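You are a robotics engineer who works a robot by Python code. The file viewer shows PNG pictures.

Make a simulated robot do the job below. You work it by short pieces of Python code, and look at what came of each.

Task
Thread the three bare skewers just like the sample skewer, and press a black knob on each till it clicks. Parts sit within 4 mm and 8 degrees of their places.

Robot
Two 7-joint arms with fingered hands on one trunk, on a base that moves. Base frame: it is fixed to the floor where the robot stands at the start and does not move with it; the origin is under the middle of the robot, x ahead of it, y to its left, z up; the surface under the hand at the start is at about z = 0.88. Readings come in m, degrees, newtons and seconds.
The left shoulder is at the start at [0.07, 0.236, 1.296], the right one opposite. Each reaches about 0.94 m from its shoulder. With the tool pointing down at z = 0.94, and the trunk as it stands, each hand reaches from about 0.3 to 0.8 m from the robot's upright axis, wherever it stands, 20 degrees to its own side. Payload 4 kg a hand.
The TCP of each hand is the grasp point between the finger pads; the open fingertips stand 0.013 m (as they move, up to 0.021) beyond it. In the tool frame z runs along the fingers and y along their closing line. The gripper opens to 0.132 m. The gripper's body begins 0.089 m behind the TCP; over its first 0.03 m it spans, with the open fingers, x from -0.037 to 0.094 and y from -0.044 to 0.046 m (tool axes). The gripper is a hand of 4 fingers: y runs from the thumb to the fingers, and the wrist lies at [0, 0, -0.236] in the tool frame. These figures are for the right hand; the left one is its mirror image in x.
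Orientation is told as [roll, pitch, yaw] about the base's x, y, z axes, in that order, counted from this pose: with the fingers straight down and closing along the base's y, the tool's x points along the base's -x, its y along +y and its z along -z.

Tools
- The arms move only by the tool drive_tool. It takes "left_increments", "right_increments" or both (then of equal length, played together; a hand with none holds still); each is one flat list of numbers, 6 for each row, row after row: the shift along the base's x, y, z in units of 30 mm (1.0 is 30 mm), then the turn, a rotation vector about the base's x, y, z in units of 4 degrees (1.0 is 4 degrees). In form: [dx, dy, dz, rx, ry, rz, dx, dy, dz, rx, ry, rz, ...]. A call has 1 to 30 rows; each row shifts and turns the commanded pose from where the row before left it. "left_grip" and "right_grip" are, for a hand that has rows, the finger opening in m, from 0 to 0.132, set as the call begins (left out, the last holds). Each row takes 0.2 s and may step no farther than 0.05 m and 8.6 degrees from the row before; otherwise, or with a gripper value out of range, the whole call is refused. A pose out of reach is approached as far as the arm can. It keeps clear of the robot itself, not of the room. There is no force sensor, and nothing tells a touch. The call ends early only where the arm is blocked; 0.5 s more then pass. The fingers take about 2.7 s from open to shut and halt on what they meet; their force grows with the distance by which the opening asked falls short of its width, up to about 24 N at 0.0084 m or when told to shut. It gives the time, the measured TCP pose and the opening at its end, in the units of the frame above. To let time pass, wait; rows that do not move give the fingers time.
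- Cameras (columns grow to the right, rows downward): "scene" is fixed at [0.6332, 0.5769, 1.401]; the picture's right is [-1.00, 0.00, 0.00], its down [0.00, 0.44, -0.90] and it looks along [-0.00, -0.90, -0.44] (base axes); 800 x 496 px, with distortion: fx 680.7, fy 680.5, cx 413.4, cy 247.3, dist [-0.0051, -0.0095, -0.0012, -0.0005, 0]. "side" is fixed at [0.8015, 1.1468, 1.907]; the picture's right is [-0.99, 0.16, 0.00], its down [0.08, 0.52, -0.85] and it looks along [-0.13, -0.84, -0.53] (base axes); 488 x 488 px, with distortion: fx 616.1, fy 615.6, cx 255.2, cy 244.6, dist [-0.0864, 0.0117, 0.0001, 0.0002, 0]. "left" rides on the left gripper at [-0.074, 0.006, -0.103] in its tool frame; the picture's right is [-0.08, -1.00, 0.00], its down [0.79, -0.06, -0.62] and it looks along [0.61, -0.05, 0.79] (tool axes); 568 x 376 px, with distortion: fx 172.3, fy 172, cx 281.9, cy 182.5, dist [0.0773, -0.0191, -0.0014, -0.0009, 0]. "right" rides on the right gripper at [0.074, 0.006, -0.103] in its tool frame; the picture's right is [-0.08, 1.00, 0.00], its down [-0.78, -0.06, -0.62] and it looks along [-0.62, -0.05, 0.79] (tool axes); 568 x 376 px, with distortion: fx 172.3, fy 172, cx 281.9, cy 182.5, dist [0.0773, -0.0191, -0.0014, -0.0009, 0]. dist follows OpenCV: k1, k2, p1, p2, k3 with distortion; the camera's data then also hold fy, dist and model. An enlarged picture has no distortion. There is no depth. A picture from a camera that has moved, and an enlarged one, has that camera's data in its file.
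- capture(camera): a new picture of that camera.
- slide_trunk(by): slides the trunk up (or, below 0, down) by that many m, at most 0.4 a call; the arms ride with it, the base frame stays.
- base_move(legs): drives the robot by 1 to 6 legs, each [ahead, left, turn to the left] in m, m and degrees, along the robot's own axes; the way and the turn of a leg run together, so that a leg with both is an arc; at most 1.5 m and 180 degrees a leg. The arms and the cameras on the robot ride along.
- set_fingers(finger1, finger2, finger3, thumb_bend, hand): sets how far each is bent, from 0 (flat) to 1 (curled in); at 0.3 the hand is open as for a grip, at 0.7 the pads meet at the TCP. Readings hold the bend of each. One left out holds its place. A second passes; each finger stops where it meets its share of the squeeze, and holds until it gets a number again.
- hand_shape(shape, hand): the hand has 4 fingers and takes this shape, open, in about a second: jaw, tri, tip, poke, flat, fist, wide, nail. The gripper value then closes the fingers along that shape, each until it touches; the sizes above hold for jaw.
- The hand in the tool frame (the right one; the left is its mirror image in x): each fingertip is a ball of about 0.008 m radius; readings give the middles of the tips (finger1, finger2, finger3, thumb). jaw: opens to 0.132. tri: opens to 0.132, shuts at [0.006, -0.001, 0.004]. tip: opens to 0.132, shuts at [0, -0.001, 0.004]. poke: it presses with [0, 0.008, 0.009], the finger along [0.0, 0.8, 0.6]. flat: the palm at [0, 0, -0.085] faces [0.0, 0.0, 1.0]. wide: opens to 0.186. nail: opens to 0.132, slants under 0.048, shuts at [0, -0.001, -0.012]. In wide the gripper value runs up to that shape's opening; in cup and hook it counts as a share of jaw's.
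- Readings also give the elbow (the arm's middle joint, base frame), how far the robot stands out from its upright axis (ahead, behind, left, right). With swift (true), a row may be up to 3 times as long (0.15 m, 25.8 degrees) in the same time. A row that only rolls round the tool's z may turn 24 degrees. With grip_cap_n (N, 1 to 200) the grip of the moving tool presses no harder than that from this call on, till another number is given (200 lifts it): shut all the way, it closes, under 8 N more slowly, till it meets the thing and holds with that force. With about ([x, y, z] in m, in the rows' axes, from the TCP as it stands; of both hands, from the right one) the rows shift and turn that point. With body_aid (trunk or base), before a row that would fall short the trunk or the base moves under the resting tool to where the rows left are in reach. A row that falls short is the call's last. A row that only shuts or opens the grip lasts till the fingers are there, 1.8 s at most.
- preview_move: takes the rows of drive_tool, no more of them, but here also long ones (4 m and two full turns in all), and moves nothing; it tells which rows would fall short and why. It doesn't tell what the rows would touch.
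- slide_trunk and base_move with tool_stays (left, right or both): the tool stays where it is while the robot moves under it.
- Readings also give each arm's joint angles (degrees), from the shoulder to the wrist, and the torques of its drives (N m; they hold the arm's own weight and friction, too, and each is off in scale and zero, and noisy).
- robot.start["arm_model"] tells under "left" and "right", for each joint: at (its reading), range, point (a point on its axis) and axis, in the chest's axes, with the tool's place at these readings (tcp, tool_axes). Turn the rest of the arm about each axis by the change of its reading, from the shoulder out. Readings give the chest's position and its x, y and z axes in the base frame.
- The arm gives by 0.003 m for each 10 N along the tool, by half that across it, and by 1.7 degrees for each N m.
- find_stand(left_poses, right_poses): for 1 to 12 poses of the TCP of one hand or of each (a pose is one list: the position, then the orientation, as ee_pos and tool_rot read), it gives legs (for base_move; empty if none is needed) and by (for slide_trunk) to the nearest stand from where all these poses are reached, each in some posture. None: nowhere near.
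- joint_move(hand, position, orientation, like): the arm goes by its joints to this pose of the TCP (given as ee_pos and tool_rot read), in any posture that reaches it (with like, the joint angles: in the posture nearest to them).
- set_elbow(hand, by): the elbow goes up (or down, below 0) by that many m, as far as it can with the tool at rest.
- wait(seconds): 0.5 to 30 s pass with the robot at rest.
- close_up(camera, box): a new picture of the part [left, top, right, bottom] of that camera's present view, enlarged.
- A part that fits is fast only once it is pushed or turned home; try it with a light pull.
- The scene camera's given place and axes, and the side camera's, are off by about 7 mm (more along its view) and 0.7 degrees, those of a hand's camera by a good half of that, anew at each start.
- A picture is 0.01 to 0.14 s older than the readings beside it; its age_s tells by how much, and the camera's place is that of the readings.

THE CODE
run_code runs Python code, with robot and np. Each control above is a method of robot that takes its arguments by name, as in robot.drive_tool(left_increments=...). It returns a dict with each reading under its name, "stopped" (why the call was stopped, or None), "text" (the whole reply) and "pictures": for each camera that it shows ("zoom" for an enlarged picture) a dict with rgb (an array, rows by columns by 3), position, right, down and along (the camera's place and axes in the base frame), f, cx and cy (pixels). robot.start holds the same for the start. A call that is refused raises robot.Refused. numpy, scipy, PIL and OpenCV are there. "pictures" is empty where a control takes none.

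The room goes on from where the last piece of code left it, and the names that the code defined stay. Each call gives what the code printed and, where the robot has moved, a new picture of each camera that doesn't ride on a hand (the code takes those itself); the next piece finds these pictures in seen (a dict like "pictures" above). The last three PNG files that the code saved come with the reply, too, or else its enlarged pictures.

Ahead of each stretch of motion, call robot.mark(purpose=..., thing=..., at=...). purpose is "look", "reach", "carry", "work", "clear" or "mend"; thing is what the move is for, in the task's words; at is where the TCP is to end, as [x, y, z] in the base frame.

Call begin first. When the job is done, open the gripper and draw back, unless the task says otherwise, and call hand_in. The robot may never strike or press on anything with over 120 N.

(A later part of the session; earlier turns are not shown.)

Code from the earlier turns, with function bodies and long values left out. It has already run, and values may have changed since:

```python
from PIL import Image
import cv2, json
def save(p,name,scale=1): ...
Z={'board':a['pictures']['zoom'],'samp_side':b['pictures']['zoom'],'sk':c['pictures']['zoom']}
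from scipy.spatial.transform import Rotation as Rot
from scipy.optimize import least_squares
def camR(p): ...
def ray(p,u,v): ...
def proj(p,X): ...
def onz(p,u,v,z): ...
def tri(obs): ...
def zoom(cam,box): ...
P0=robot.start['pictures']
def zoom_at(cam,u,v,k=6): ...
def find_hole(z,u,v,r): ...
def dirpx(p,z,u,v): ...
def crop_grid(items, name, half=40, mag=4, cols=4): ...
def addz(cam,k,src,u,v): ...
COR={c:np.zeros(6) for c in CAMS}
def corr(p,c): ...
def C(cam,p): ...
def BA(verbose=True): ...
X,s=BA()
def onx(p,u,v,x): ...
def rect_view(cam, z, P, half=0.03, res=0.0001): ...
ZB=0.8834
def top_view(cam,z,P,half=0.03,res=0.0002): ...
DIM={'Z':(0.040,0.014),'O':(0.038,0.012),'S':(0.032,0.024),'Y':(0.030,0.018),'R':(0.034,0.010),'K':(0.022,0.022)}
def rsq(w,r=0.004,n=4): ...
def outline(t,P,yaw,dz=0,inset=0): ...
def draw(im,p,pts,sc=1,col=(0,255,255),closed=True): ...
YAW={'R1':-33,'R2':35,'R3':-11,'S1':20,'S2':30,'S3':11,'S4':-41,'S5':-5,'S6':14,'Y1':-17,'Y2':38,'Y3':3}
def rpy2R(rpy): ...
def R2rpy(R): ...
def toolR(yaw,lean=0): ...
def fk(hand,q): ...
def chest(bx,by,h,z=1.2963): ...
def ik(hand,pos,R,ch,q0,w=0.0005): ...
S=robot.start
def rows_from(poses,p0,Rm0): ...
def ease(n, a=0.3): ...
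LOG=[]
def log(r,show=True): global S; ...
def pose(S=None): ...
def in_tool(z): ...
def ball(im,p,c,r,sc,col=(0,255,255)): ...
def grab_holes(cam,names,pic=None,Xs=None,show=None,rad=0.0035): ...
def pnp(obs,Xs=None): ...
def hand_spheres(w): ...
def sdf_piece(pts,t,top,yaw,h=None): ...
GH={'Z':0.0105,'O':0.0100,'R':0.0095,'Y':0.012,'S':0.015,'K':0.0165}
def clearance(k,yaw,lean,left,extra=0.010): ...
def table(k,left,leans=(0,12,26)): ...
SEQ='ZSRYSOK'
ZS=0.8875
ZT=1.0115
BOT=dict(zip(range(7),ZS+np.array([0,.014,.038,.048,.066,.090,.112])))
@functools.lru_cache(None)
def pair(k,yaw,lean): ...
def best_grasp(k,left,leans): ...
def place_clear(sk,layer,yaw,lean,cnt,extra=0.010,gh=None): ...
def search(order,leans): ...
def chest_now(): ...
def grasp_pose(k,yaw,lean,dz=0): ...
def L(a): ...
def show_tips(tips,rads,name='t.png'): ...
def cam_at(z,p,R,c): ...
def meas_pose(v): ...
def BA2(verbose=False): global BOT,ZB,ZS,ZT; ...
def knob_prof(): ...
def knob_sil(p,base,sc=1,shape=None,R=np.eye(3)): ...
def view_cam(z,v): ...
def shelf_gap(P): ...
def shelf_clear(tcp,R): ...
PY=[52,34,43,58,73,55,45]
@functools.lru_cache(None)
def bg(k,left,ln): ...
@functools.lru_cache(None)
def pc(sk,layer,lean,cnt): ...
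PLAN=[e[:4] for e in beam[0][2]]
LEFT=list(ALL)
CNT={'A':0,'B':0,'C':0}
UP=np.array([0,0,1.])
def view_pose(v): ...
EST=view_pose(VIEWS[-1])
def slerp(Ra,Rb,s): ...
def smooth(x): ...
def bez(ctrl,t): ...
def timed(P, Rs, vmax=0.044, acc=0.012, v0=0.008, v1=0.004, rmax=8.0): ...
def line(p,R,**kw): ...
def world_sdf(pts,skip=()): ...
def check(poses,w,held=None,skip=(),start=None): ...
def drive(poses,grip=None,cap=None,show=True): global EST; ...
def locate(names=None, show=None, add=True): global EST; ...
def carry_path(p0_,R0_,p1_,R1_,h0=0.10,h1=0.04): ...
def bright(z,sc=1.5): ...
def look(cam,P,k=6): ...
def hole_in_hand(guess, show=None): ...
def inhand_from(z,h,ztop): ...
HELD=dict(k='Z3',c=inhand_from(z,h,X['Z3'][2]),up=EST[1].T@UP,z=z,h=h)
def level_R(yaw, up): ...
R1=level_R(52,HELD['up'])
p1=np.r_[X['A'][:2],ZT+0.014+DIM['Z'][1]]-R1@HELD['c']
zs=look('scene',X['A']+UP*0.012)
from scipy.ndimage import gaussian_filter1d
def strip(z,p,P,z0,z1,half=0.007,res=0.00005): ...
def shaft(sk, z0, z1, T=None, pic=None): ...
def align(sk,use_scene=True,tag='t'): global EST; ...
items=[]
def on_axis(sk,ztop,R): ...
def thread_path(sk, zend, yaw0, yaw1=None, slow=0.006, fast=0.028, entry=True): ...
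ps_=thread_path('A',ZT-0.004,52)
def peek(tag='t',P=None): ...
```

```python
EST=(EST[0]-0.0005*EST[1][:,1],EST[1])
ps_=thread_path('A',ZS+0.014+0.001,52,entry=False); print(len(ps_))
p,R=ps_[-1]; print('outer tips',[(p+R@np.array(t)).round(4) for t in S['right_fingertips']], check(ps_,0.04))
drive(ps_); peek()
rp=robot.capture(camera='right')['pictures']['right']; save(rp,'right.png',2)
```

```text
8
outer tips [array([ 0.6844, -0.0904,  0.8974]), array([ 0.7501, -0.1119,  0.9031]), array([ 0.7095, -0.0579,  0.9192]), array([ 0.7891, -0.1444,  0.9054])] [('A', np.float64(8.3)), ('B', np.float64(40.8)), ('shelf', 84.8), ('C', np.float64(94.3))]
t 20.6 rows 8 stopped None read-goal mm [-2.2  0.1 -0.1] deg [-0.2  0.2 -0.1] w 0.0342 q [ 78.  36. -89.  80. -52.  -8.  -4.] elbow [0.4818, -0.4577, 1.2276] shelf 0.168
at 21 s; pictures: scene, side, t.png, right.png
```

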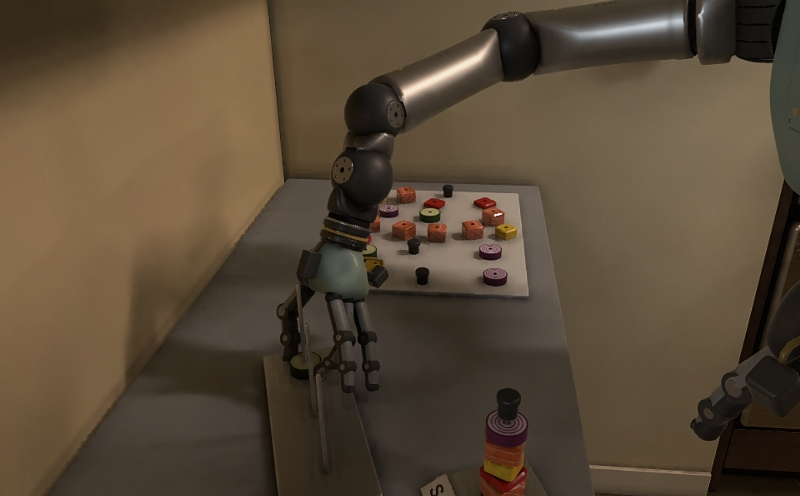

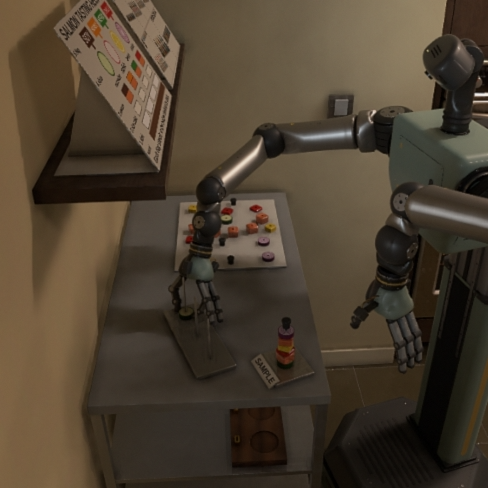

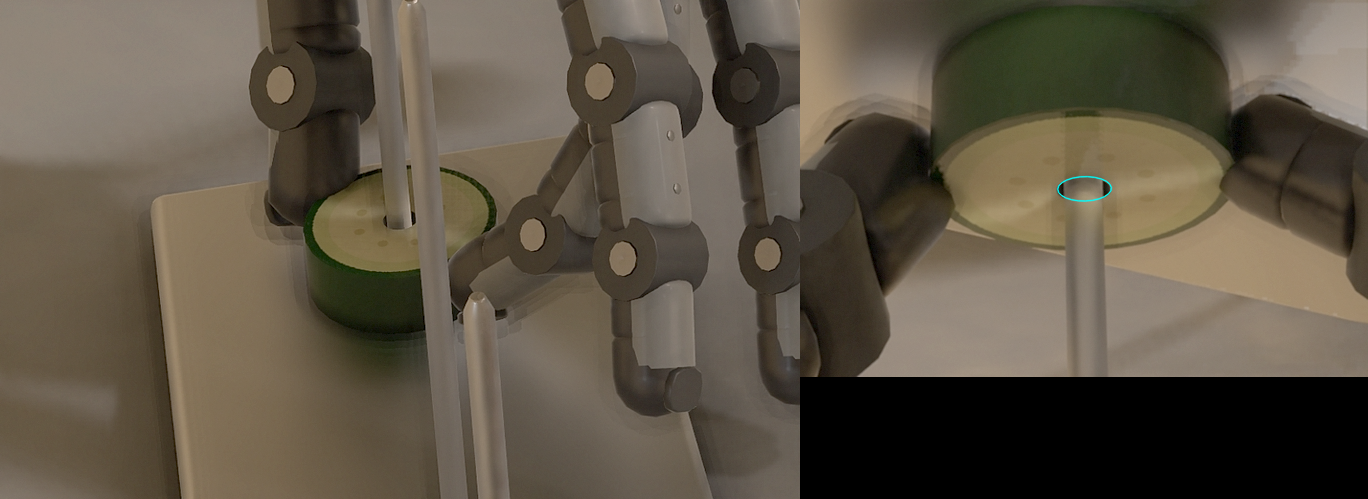

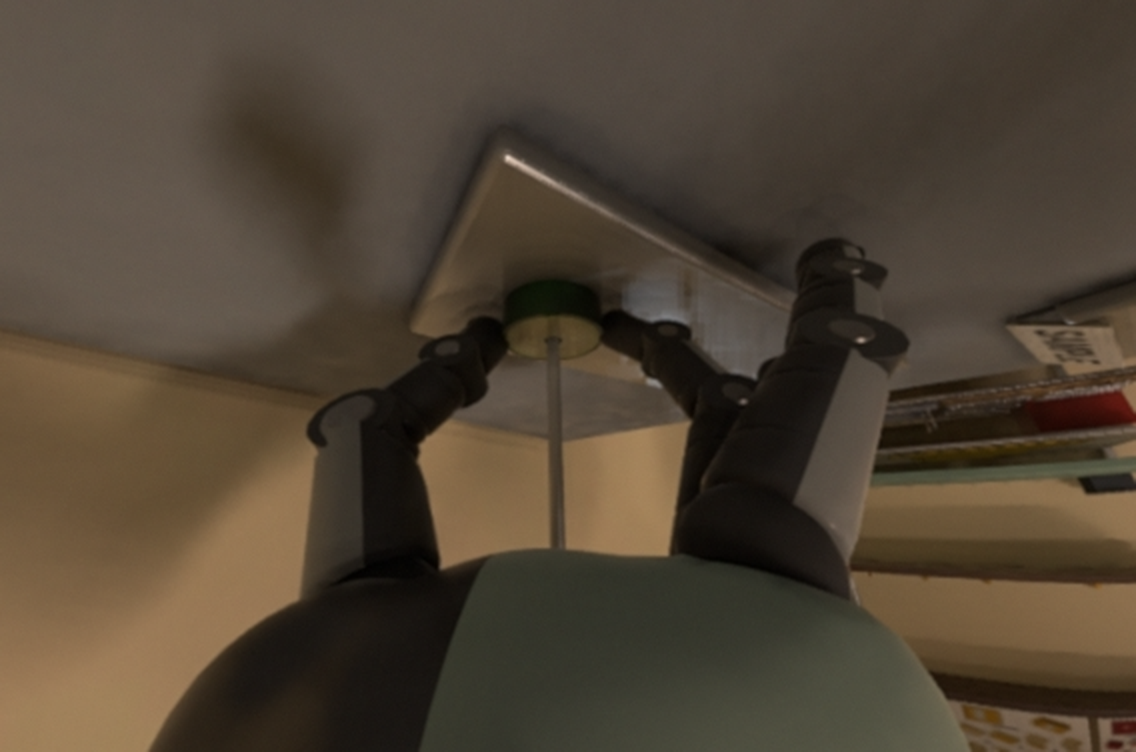

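```python
def outer_spheres(hs,f):
    # outer fingers drawn in by the share f (1 = told to shut)
    hs=hs.copy(); m=(np.abs(hs[:,0])==0.023)&(hs[:,2]>-0.0901); t=(hs[m,2]+0.09)/0.077
    hs[m,1]-=f*0.015*t; hs[m,2]+=f*0.012*t; return hs
def check2(poses,w,held=None,skip=(),start=None,f_out=0,sub=3):
    hs=outer_spheres(hand_spheres(w),f_out); prev=start or EST; PT=[];RD=[];SC=[];IDX=[]
    for n_,(P,R) in enumerate(poses):
        for f in np.arange(1,sub+1)/sub:
            p=prev[0]*(1-f)+P*f; Rr=slerp(prev[1],R,f); pts=hs[:,:3]@Rr.T+p; rad=hs[:,3]
            if held is not None:
                c,t=held; r=DIM[t][0]/2*(1.3 if t in 'SYR' else 1); a=np.linspace(0,2*np.pi,16,endpoint=False)
                b=p+Rr@c-UP*DIM[t][1]; ring=np.c_[r*np.cos(a),r*np.sin(a),0*a]; pts=np.vstack([pts,b,b+ring,b+0.5*ring]); rad=np.r_[rad,np.zeros(33)]
            PT.append(pts);RD.append(rad);SC.append(shelf_clear(p,Rr))
        prev=(P,R)
    n=len(PT); pts=np.vstack(PT); rad=np.concatenate(RD)
    res={j:(d-rad).reshape(n,-1).min(1) for j,d in world_sdf(pts,skip).items()}; res['shelf']=np.array(SC)
    return res,np.array([q.mean(0) for q in PT])
def score(poses,w,held=None,start=None,f_out=0,want=0.022,skip=()):
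    res,C_=check2(poses,w,held,skip,start,f_out); d0=np.linalg.norm(C_-C_[0],axis=1); d1=np.linalg.norm(C_-C_[-1],axis=1); worst=(1,None)
    for j,d in res.items():
        need=np.minimum(want,np.minimum(d[0]-0.001+0.15*np.maximum(d0-0.02,0),d[-1]-0.001+0.15*np.maximum(d1-0.02,0)))
        m=(d-need).min()
        if m<worst[0]: worst=(m,j)
    return worst,[(j,round(float(d.min())*1000,1)) for j,d in sorted(res.items(),key=lambda e:e[1].min())[:4]]
def reach_path(p1,R1,w):
    p0_,R0_=EST; t=np.linspace(0,1,120); best=None
    back=R0_[:,0].copy(); back[2]=0; back/=np.linalg.norm(back)
    for up0,bk in [(0.05,0.035),(0.07,0.02),(0.03,0.05),(0.09,0.0)]:
      for dx,dz in [(0,0),(-0.06,0),(-0.12,0),(-0.06,0.05),(-0.12,0.05),(-0.18,0.03)]:
        for a,b in [(0.12,0.85),(0.3,0.88),(0.42,0.9)]:
            c1=p0_+UP*up0*0.6+back*bk*0.4; c2=p0_+UP*up0*1.3+back*bk*2; c4=p1+UP*0.11; c5=p1+UP*0.06
            c3=(c2+c4)/2+[dx,0,dz]
            P=bez([p0_,c1,c2,c3,c4,c5,p1],t); s_=np.r_[0,np.cumsum(np.linalg.norm(np.diff(P,axis=0),axis=1))]; Ltot=s_[-1]; s_/=Ltot
            if best is not None and best[0][0]==0 and Ltot>best[0][1]: continue
            xs=np.clip((s_-a)/(b-a),0,1); ps=timed(P,[slerp(R0_,R1,0.5*smooth(x)+0.5*x) for x in xs],v1=0.003)
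            if len(ps)>30: continue
            wst,mins=score(ps,w); key=(max(0,-wst[0]),Ltot+len(ps)*0.004)
            if best is None or key<best[0]: best=(key,ps,wst,mins)
    print('reach: rows',len(best[1]),'slack %.1f %s'%(best[2][0]*1000,best[2][1]),best[3]); return best[1]
robot.mark(purpose='clear',thing='zucchini slice on the far skewer',at=L(EST[0]))
drive([EST],grip=0.050); print(S['right_fingertips'],S['right_bend'])
CNT['A']=1
pic=robot.capture(camera='right')['pictures']['right']; pm,Rm_=meas_pose(dict(S=LOG[-1],obs=[],pic=pic)); print((pm-EST[0])*1000)
peek()
GH['Z']=0.0102
PIN=np.array([0,-0.0012,0.004])
k,sk,yw,ln=PLAN[1]; pg,Rg=grasp_pose(k,yw,ln)
import time; t0=time.time(); ps_=reach_path(pg,Rg,0.050); print(time.time()-t0)
print(np.round([p for p,R in ps_],3))
print(robot.preview_move(right_increments=rows_from(ps_,*EST))['text'])
```

```text
t 22.3 rows 1 stopped None read-goal mm [-2.1  0.1  0.4] deg [-0.2  0.1 -0.2] w 0.0489 q [ 78.  36. -89.  80. -52.  -8.  -4.] elbow [0.4818, -0.4577, 1.2276] shelf 0.168
[[0.0232, 0.1015, -0.0119], [0.0003, 0.0328, 0.0057], [-0.0232, 0.1022, -0.0123], [0.0003, -0.034, 0.0035]] [0.02, 0.55, 0.02, 0.55]
[-1.16301832  0.87747076  0.16894819]
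reach: rows 18 slack 1.0 Z2 [('As', 2.2), ('Z2', 4.3), ('A', 12.8), ('R3', 15.6)]
3.098666191101074
[[ 0.76  -0.138  0.915]
 [ 0.748 -0.159  0.925]
 [ 0.737 -0.188  0.936]
 [ 0.73  -0.213  0.944]
 [ 0.725 -0.234  0.95 ]
 [ 0.722 -0.254  0.956]
 [ 0.719 -0.272  0.96 ]
 [ 0.717 -0.291  0.964]
 [ 0.715 -0.309  0.968]
 [ 0.714 -0.328  0.971]
 [ 0.713 -0.347  0.974]
 [ 0.712 -0.368  0.975]
 [ 0.712 -0.392  0.975]
 [ 0.712 -0.418  0.968]
 [ 0.713 -0.44   0.948]
 [ 0.713 -0.446  0.925]
 [ 0.713 -0.446  0.909]
 [ 0.713 -0.446  0.901]]
every row is in reach
right fingertips at the last pose, as now bent (base frame): [[0.765, -0.356, 0.9], [0.737, -0.425, 0.896], [0.794, -0.384, 0.922], [0.689, -0.472, 0.898]]
at 22 s; pictures: scene, side, t.png
```

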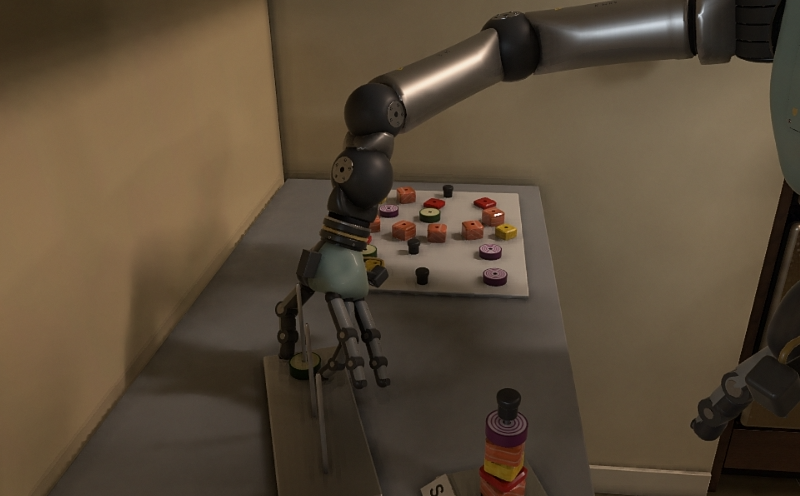

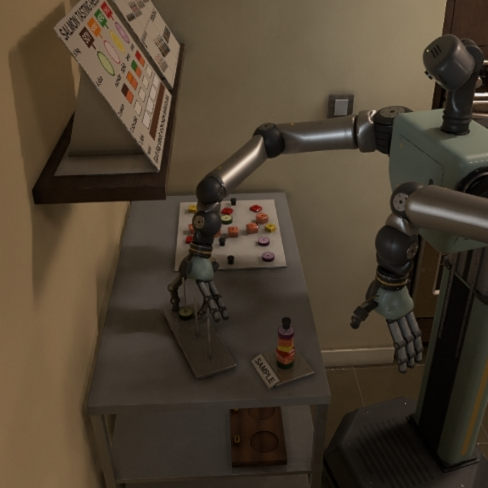

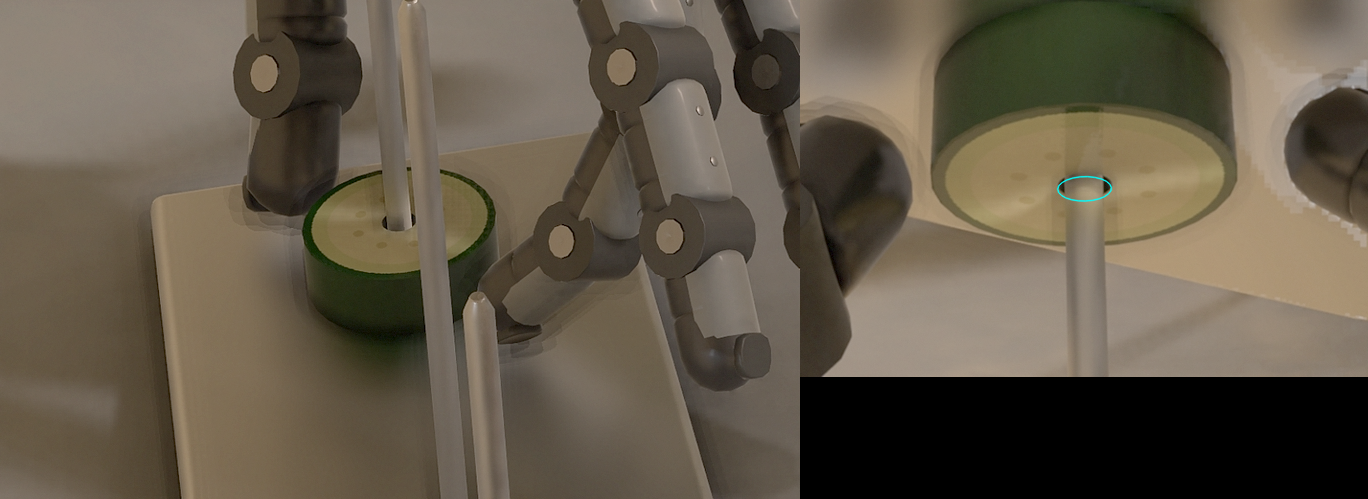

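```python
def blend_est(wt=0.6):
    global EST
    pic=robot.capture(camera='right')['pictures']['right']; pm,Rm_=meas_pose(dict(S=LOG[-1],obs=[],pic=pic))
    EST=(EST[0]*(1-wt)+pm*wt,slerp(EST[1],Rm_,0.8))
def reach_path(p1,R1,w,vert=0.032):
    p0_,R0_=EST; t=np.linspace(0,1,100); best=None; pe=p1+UP*vert
    back=R0_[:,0].copy(); back[2]=0; back/=np.linalg.norm(back)
    for up0,bk in [(0.05,0.035),(0.07,0.02),(0.03,0.05),(0.09,0.0)]:
      for dx,dz in [(0,0),(-0.06,0),(-0.12,0),(-0.06,0.05),(-0.12,0.05),(-0.18,0.03),(-0.24,0)]:
        for a,b in [(0.12,0.94),(0.3,0.95),(0.42,0.96)]:
            c1=p0_+UP*up0*0.6+back*bk*0.4; c2=p0_+UP*up0*1.3+back*bk*2; c4=pe+UP*0.07; c5=pe+UP*0.035
            c3=(c2+c4)/2+[dx,0,dz]
            P=bez([p0_,c1,c2,c3,c4,c5,pe],t); s_=np.r_[0,np.cumsum(np.linalg.norm(np.diff(P,axis=0),axis=1))]; Ltot=s_[-1]; s_/=Ltot
            if best is not None and best[0][0]==0 and Ltot+0.05>best[0][1]: continue
            xs=np.clip((s_-a)/(b-a),0,1); Rs=[slerp(R0_,R1,0.4*smooth(x)+0.6*x) for x in xs]
            P=np.vstack([P,pe-UP*vert*np.linspace(0,1,12)[1:,None]]); Rs+=[R1]*11
            ps=timed(P,Rs,acc=0.009,v0=0.006,v1=0.002)
            if len(ps)>30: continue
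            wst,mins=score(ps,w); key=(max(0,-wst[0]),Ltot+len(ps)*0.004)
            if best is None or key<best[0]: best=(key,ps,wst,mins)
    print('reach: rows',len(best[1]),'slack %.1f %s'%(best[2][0]*1000,best[2][1]),best[3]); assert best[2][0]>-0.002; return best[1]
NAME={'Z':'zucchini slice','S':'salmon cube','R':'red pepper piece','Y':'yellow piece','O':'onion slice','K':'black knob'}
SKN={'A':'far skewer','B':'middle skewer','C':'near skewer'}
def grasp_offset(k):
    # the piece's place from the pinch: along the fingers' line, across it, and the pinch's height over the board
    pin=EST[0]+EST[1]@PIN; d=X[k]-pin; y=EST[1][:,1]; x=np.cross(y,UP)
    return np.array([d@y,d@x,pin[2]-ZB])
def reach(k,yw,ln,extra=0.010):
    blend_est(); pg,Rg=grasp_pose(k,yw,ln); w=DIM[k[0]][0]+extra
    ps=reach_path(pg,Rg,w)
    robot.mark(purpose='reach',thing=NAME[k[0]],at=L(pg))
    drive(ps,grip=w if abs(w-LASTW[0])>0.0031 else None); 
    if abs(w-LASTW[0])>0.0031: LASTW[0]=w
    rp=locate(); print('piece from pinch (along, across, height) mm',(grasp_offset(k)*1000).round(1))
    z=look('right',X[k]-UP*0.005,3); a=bright(look('scene',X[k]),1); b=bright(z,1)
    im=np.zeros((499,1368,3),np.uint8); im[:499,:800]=a; im[:b.shape[0],800:800+b.shape[1]]=b; Image.fromarray(im).save('t.png')
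LASTW=[0.050]
reach(k,yw,ln)
```

```text
reach: rows 20 slack 1.0 Z2 [('As', 1.1), ('Z2', 4.3), ('A', 11.4), ('R3', 15.6)]
t 26.6 rows 20 stopped None read-goal mm [ 0.1 -0.5  1.7] deg [-0.1 -0.  -0. ] w 0.0488 q [  92.   52. -114.   94.  -71.  -29.   96.] elbow [0.4399, -0.5435, 1.2897] shelf 0.179
located by 5 holes; true-reading mm [ 0.6  0.2 -0.3] true-goal mm [ 0.8 -0.4  1.6] rms 0.53
piece from pinch (along, across, height) mm [-0.3 -0.8 11.8]
at 27 s; pictures: scene, side, t.png
```

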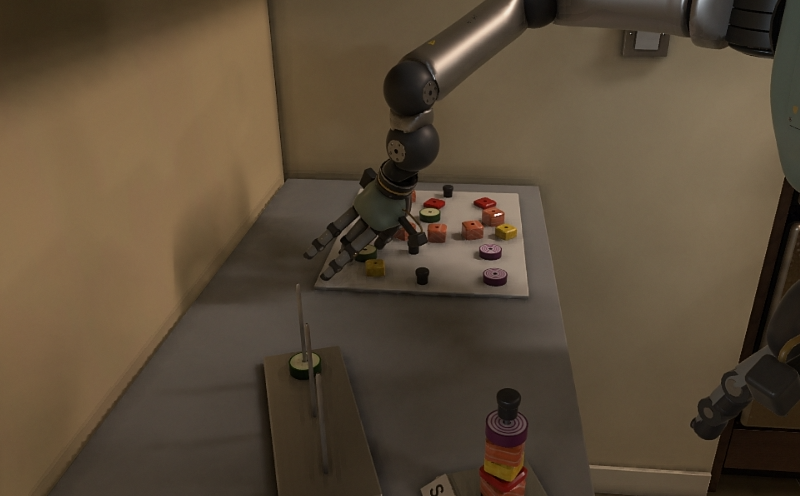

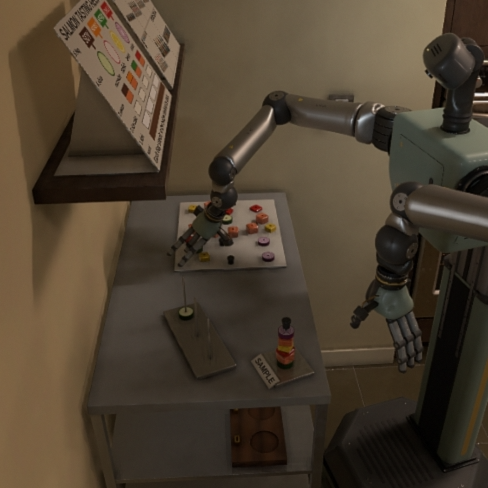

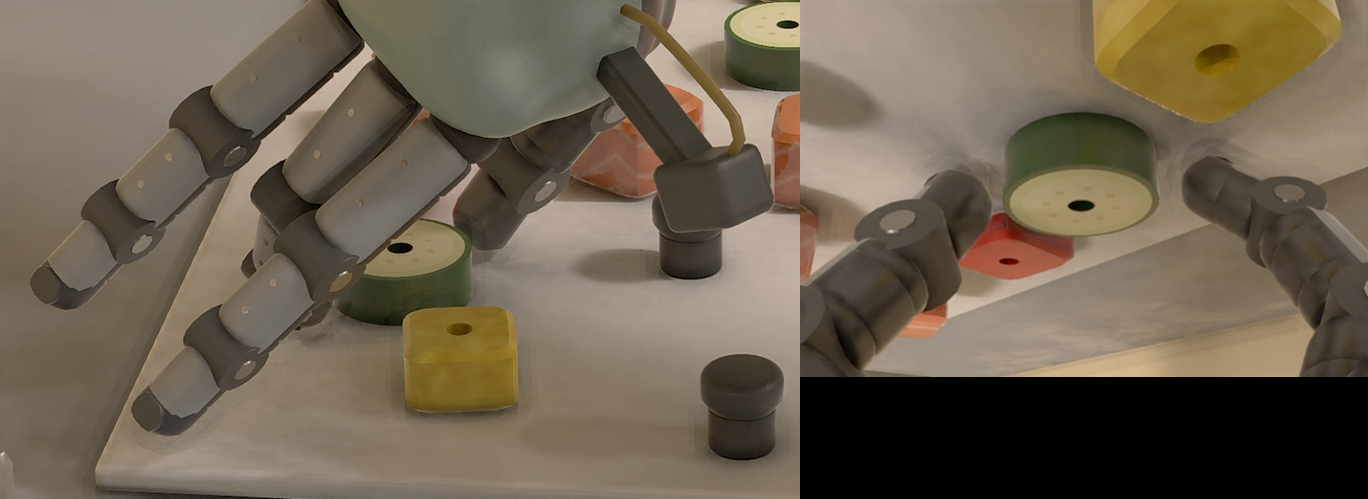

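```python
print(S['right_fingertips'],S['right_joint torques'])
T=[]
for c in [S['right_fingertips'][1],S['right_fingertips'][3]]:
    Pw=EST[0]+EST[1]@np.array(c); print('ball centre over board',(Pw[2]-ZB)*1000)
    for cam in ('scene','right'):
        z=look(cam,Pw-UP*0.004); p=C(cam,z) if cam=='scene' else cam_at(z,*EST,COR['right']); im=bright(z,3)
        ball(im,p,Pw,0.008,3); t=np.linspace(0,2*np.pi,24); draw(im,p,np.r_[Pw[:2],ZB]+0.004*np.c_[np.cos(t),np.sin(t),0*t],3,(255,255,0))
        n=400 if cam=='scene' else 640
        T.append(cv2.resize(cv2.getRectSubPix(im,(n,n),tuple(proj(p,Pw-UP*0.004)[0]*3)),(400,400)))
Image.fromarray(np.vstack([np.hstack(T[:2]),np.hstack(T[2:])])).save('t.png')
```

```text
[[0.0232, 0.1015, -0.0119], [-0.0002, 0.0332, 0.0048], [-0.0232, 0.1022, -0.0123], [0.0003, -0.034, 0.0035]] [17.39, 1.47, 3.67, -1.43, 0.02, 0.24, -0.14]
ball centre over board 11.120392393014322
ball centre over board 12.208545928836688
at 27 s; pictures: t.png
```

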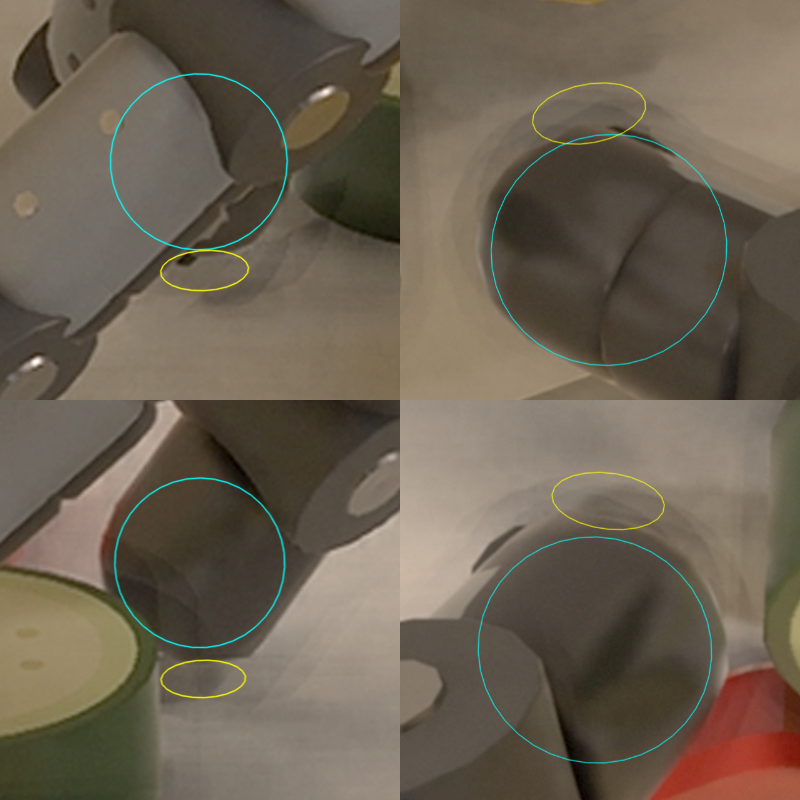

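```python
pA=p1+np.array([1.19,0.6,-0.14])*1e-3; RA=R1; psc=C('scene',zs)
im=bright(zs,5); 
def to_tool(u,v,x=0):
    d=RA.T@ray(psc,u,v); o=RA.T@(psc['position']-pA); return o+d*(x-o[0])/d[0]
ball(im,psc,pA+RA@np.array([0,0.0235,0.0053]),0.008,5)
for zz in (0.012,0.014,0.016):
    draw(im,psc,np.array([pA+RA@np.array([x,y,zz]) for x,y in [(-.004,.020),(.004,.020),(.004,.030),(-.004,.030)]]),5,(255,255,0))
Image.fromarray(im[1000:1550,2050:2750]).save('t.png')
Image.fromarray(bright(Z['tipscene'],5)[1400:2050,800:1500]).save('t2.png')
```

```text
at 27 s; pictures: t.png, t2.png
```

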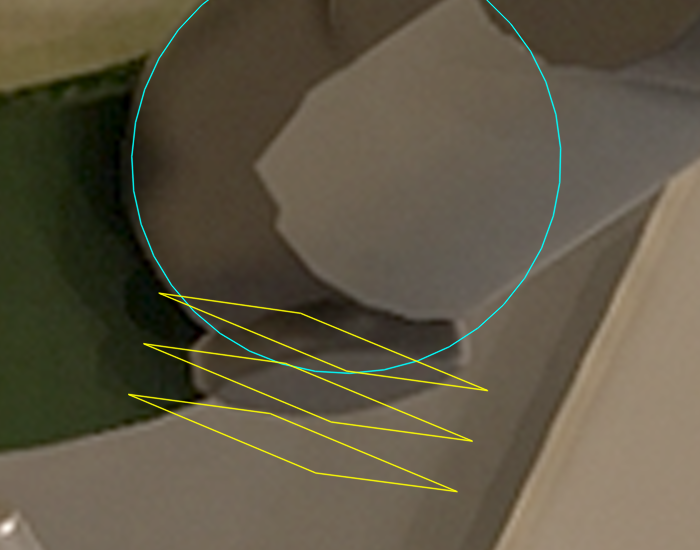

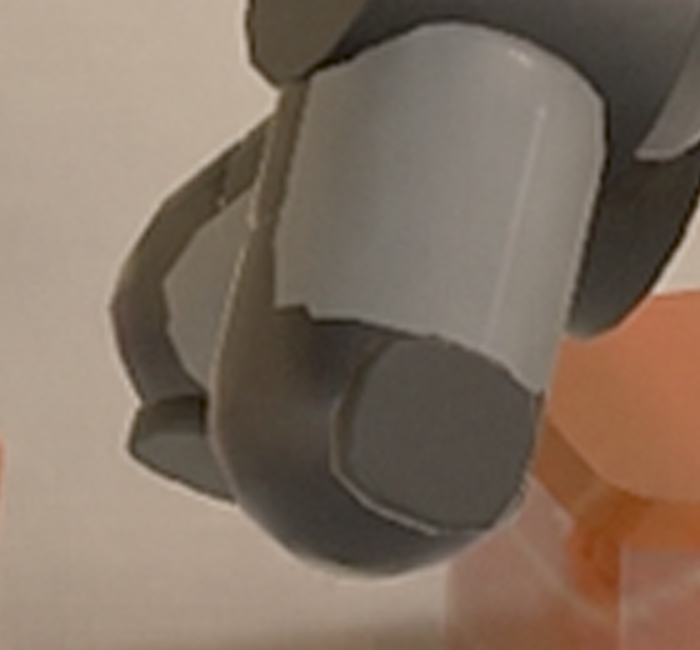

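```python
CMD=[EST[0].copy()]; ERR=[]
_drive=drive
def drive(poses,**kw):
    CMD[0]=CMD[0]+(poses[-1][0]-EST[0]); return _drive(poses,**kw)
def note_err(tag): ERR.append((tag,EST[0].copy(),R2rpy(EST[1]),EST[0]-CMD[0])); print('arm error',tag,((EST[0]-CMD[0])*1000).round(1))
def pinch(k,yw,ln,tol=(0.002,0.0015,0.001),cap=8,short=0.010):
    global HELD
    note_err('pick'); g=grasp_offset(k)
    if abs(g[0])>tol[0] or abs(g[1])>tol[1] or g[2]-GH[k[0]]>tol[2]:
        pg,Rg=grasp_pose(k,yw,ln); drive([(pg,Rg)])
    r=drive([EST],grip=DIM[k[0]][0]-short,cap=cap); LASTW[0]=0.0
    LEFT.remove(k); locate(add=False)
    if k[0]=='K': HELD=dict(k=k,up=EST[1].T@UP,c=EST[1].T@(X[k]-EST[0])); return
    c0=EST[1].T@(X[k]-EST[0]); z,h=hole_in_hand(c0)
    HELD=dict(k=k,c=inhand_from(z,h,X[k][2]),up=EST[1].T@UP,dyaw=YAW.get(k,yw)-R2rpy(EST[1])[2])
    print('in hand',(HELD['c']*1000).round(1),'shifted by',((HELD['c']-c0)*1000).round(1),'hole px',h[2:],'pinch height %.1f'%(grasp_offset(k)[2]*1000),'tips',r['right_fingertips'])
    peek('t0')
pinch(k,yw,ln)
def carry_plan(p1,R1,w):
    p0_,R0_=EST; t=np.linspace(0,1,100); best=None; ps0=p0_+UP*0.012; pe=p1+UP*0.004
    for h0 in (0.05,0.09):
      for dx,dz in [(0,0),(-0.05,0),(0,0.04),(-0.10,0),(-0.05,0.04),(-0.10,0.04),(-0.16,0.02)]:
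        for h1 in (0.02,0.035):
          for a,b in [(0.06,0.85),(0.1,0.7),(0.2,0.92)]:
            c2=ps0+UP*h0*1.5; c4=pe+UP*h1+[dx*0.3,-0.03,0]; c3=np.r_[(c2+c4)[:2]/2,pe[2]+0.01]+[dx,0,dz]
            P=bez([ps0,ps0+UP*h0*0.7,c2,c3,c4,pe+UP*h1*0.7,pe],t); P=np.vstack([p0_,p0_+UP*0.004,p0_+UP*0.008,P,p1])
            s_=np.r_[0,np.cumsum(np.linalg.norm(np.diff(P,axis=0),axis=1))]; Ltot=s_[-1]; s_/=Ltot
            if best is not None and best[0][0]==0 and Ltot+0.05>best[0][1]: continue
            xs=np.clip((s_-a)/(b-a),0,1); ps=timed(P,[slerp(R0_,R1,0.4*smooth(x)+0.6*x) for x in xs],acc=0.009,v0=0.004,v1=0.003)
            if len(ps)>30: continue
            wst,mins=score(ps,w,held=(HELD['c'],HELD['k'][0]),f_out=0.5,want=0.02); key=(max(0,-wst[0]),Ltot+len(ps)*0.004)
            if best is None or key<best[0]: best=(key,ps,wst,mins)
    print('carry: rows',len(best[1]),'slack %.1f %s'%(best[2][0]*1000,best[2][1]),best[3]); assert best[2][0]>-0.002; return best[1]
def carry(sk,gap=0.014):
    t=HELD['k'][0]; ly=CNT[sk]; assert SEQ[ly]==t
    R1=level_R(min(PY[ly],55),HELD['up']); p1=on_axis(sk,ZT+gap+DIM[t][1],R1)
    ps=carry_plan(p1,R1,DIM[t][0])
    robot.mark(purpose='carry',thing=NAME[t]+' onto the '+SKN[sk],at=L(on_axis(sk,BOT[ly]+DIM[t][1],R1)))
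    drive(ps); print('tips',S['right_fingertips'])
    if t!='K': off=align(sk); note_err('hover'+sk); return off
off=carry(sk)
```

```text
arm error pick [0. 0. 0.]
t 27.3 rows 1 stopped None read-goal mm [-0.3 -0.1  1.5] deg [-0.2 -0.1 -0. ] w 0.0498 q [  92.   52. -113.   94.  -71.  -29.   96.] elbow [0.4406, -0.5433, 1.2917] shelf 0.180
t 28.0 rows 1 stopped None read-goal mm [-1.5 -0.   2.3] deg [-0.4  0.1 -0.1] w 0.041 q [  92.   52. -114.   94.  -72.  -29.   96.] elbow [0.4406, -0.5433, 1.2917] shelf 0.181
located by 5 holes; true-reading mm [ 0.4 -0.1 -0.1] true-goal mm [-1.  -0.1  1.5] rms 0.45
in hand [-1.7 -0.2  2.3] shifted by [ 0.   0.2 -0. ] hole px (np.int32(54), np.int32(24)) pinch height 11.7 tips [[0.0232, 0.1015, -0.0119], [-0.0001, 0.0286, 0.0043], [-0.0232, 0.1022, -0.0123], [-0.0006, -0.0308, 0.0042]]
carry: rows 20 slack 1.0 R3 [('B', 14.0), ('R3', 14.3), ('Y3', 19.2), ('K2', 22.5)]
t 33.1 rows 20 stopped None read-goal mm [ 1.  -0.7 -3.1] deg [0.1 0.5 0.2] w 0.0345 q [ 102.   27. -104.   87.  -54.    3.   19.] elbow [0.5038, -0.4062, 1.3531] shelf 0.092
tips [[0.0238, 0.0882, -0.0017], [0.0003, 0.0233, 0.0044], [-0.0222, 0.0891, -0.0018], [0.0003, -0.029, 0.0039]]
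shafts ['A', 'B', 'C'] moved in hand px [-11.6   0.7] true-reading [0.22 0.01 0.25] true-goal [ 1.3  -0.31 -3.1 ] dc [ 0.04 -1.41 -0.07] res [ 1.3 -0.   0.2  0.1  0.4 -0.5  0.7]
hole - tip mm [ 2.35 -1.22 24.92] tilt 0.49
arm error hoverB [ 0.3 -0.4 -1.6]
at 33 s; pictures: scene, side, t0.png, t.png
```

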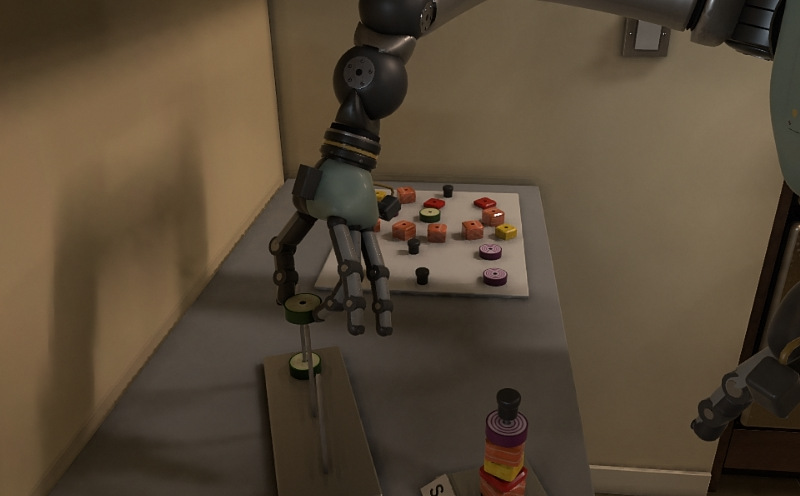

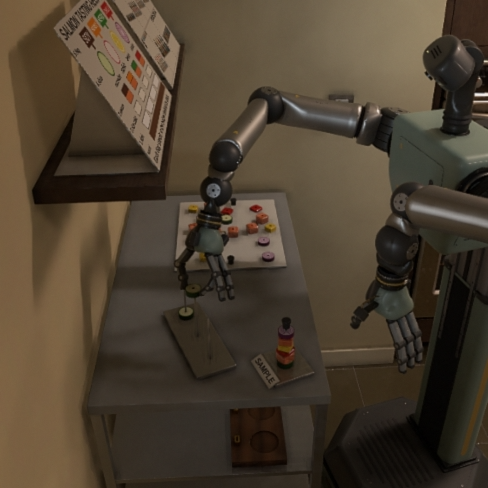

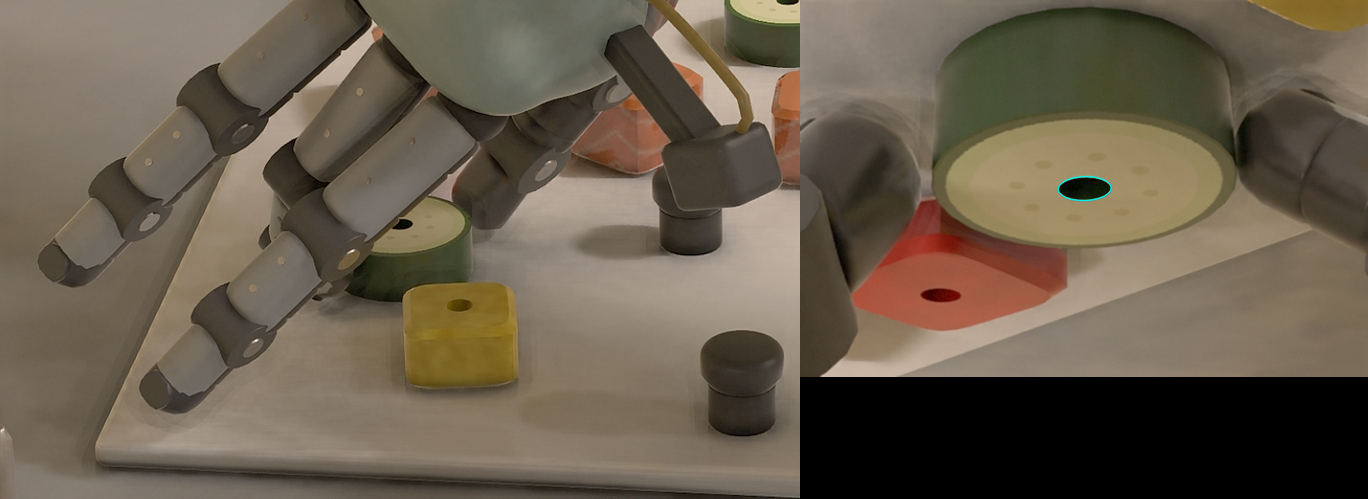

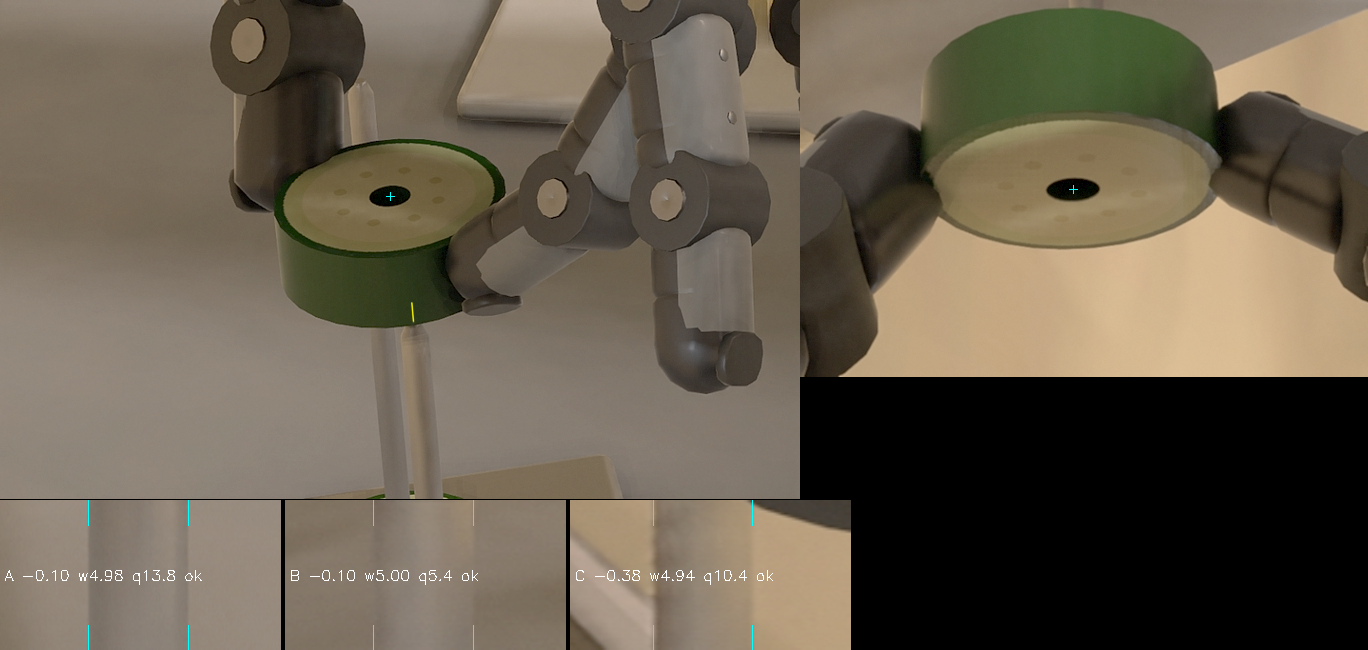

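```python
ps_=thread_path('B',ZT-0.004,52); drive(ps_); peek()
```

```text
t 34.9 rows 7 stopped None read-goal mm [-1.7  1.1 -0.3] deg [ 0.2 -0.1  0.2] w 0.0345 q [  99.   27. -105.   88.  -51.   -0.   18.] elbow [0.5049, -0.4046, 1.3377] shelf 0.109
at 35 s; pictures: scene, side, t.png
```

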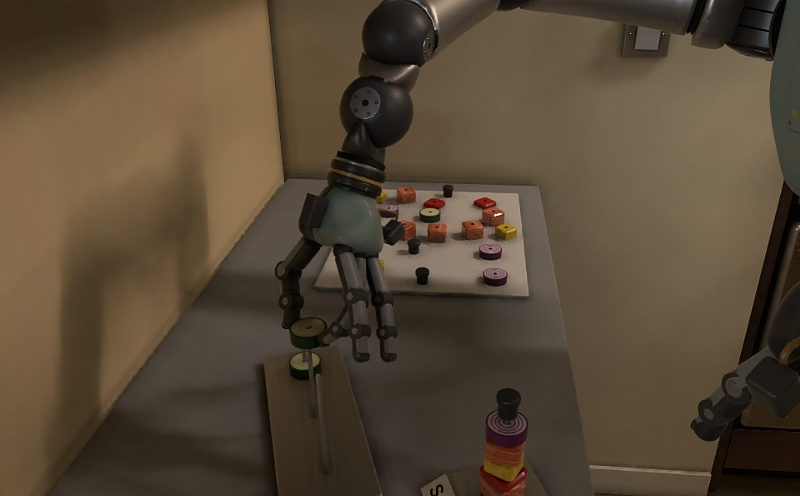

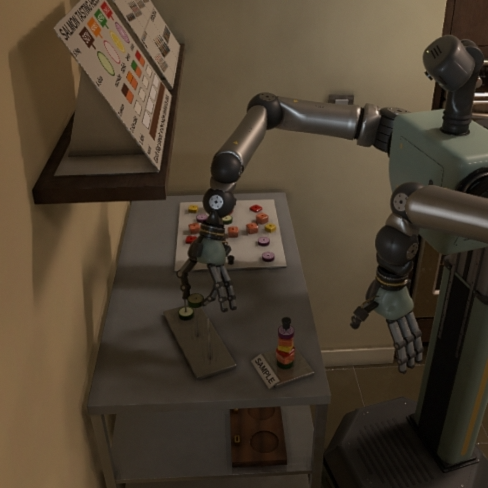

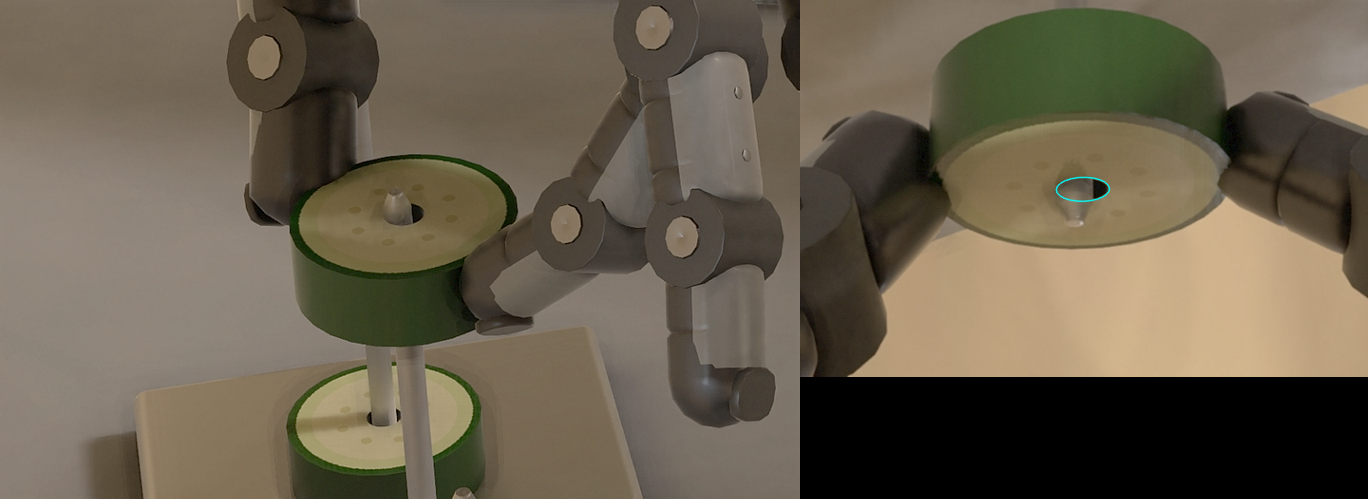

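```python
EST=(EST[0]+0.0012*EST[1][:,1],EST[1])
ps_=thread_path('B',ZS+0.014+0.0012,52,entry=False); print(check(ps_,0.04)); drive(ps_); peek('t0')
def release(sk,wnext=None):
    t=HELD['k'][0]; w=DIM[t][0]+0.010
    robot.mark(purpose='clear',thing=NAME[t]+' on the '+SKN[sk],at=L(EST[0]))
    drive([EST],grip=w); LASTW[0]=w; CNT[sk]+=1; time.sleep(0.3); peek('t')
release('B')
```

```text
[('B', np.float64(8.8)), ('A', np.float64(21.6)), ('As', np.float64(24.9)), ('C', np.float64(41.5))]
t 36.8 rows 8 stopped None read-goal mm [ 0.1 -2.  -0.4] deg [0.1 0.  0.2] w 0.0345 q [  89.   25. -109.   82.  -42.   -5.   13.] elbow [0.5102, -0.3943, 1.2767] shelf 0.183
t 38.3 rows 1 stopped None read-goal mm [-0.9 -1.4  0.2] deg [ 0.2 -0.1  0.2] w 0.0499 q [  89.   25. -109.   82.  -42.   -5.   13.] elbow [0.5102, -0.3943, 1.2767] shelf 0.183
at 38 s; pictures: scene, side, t0.png, t.png
```

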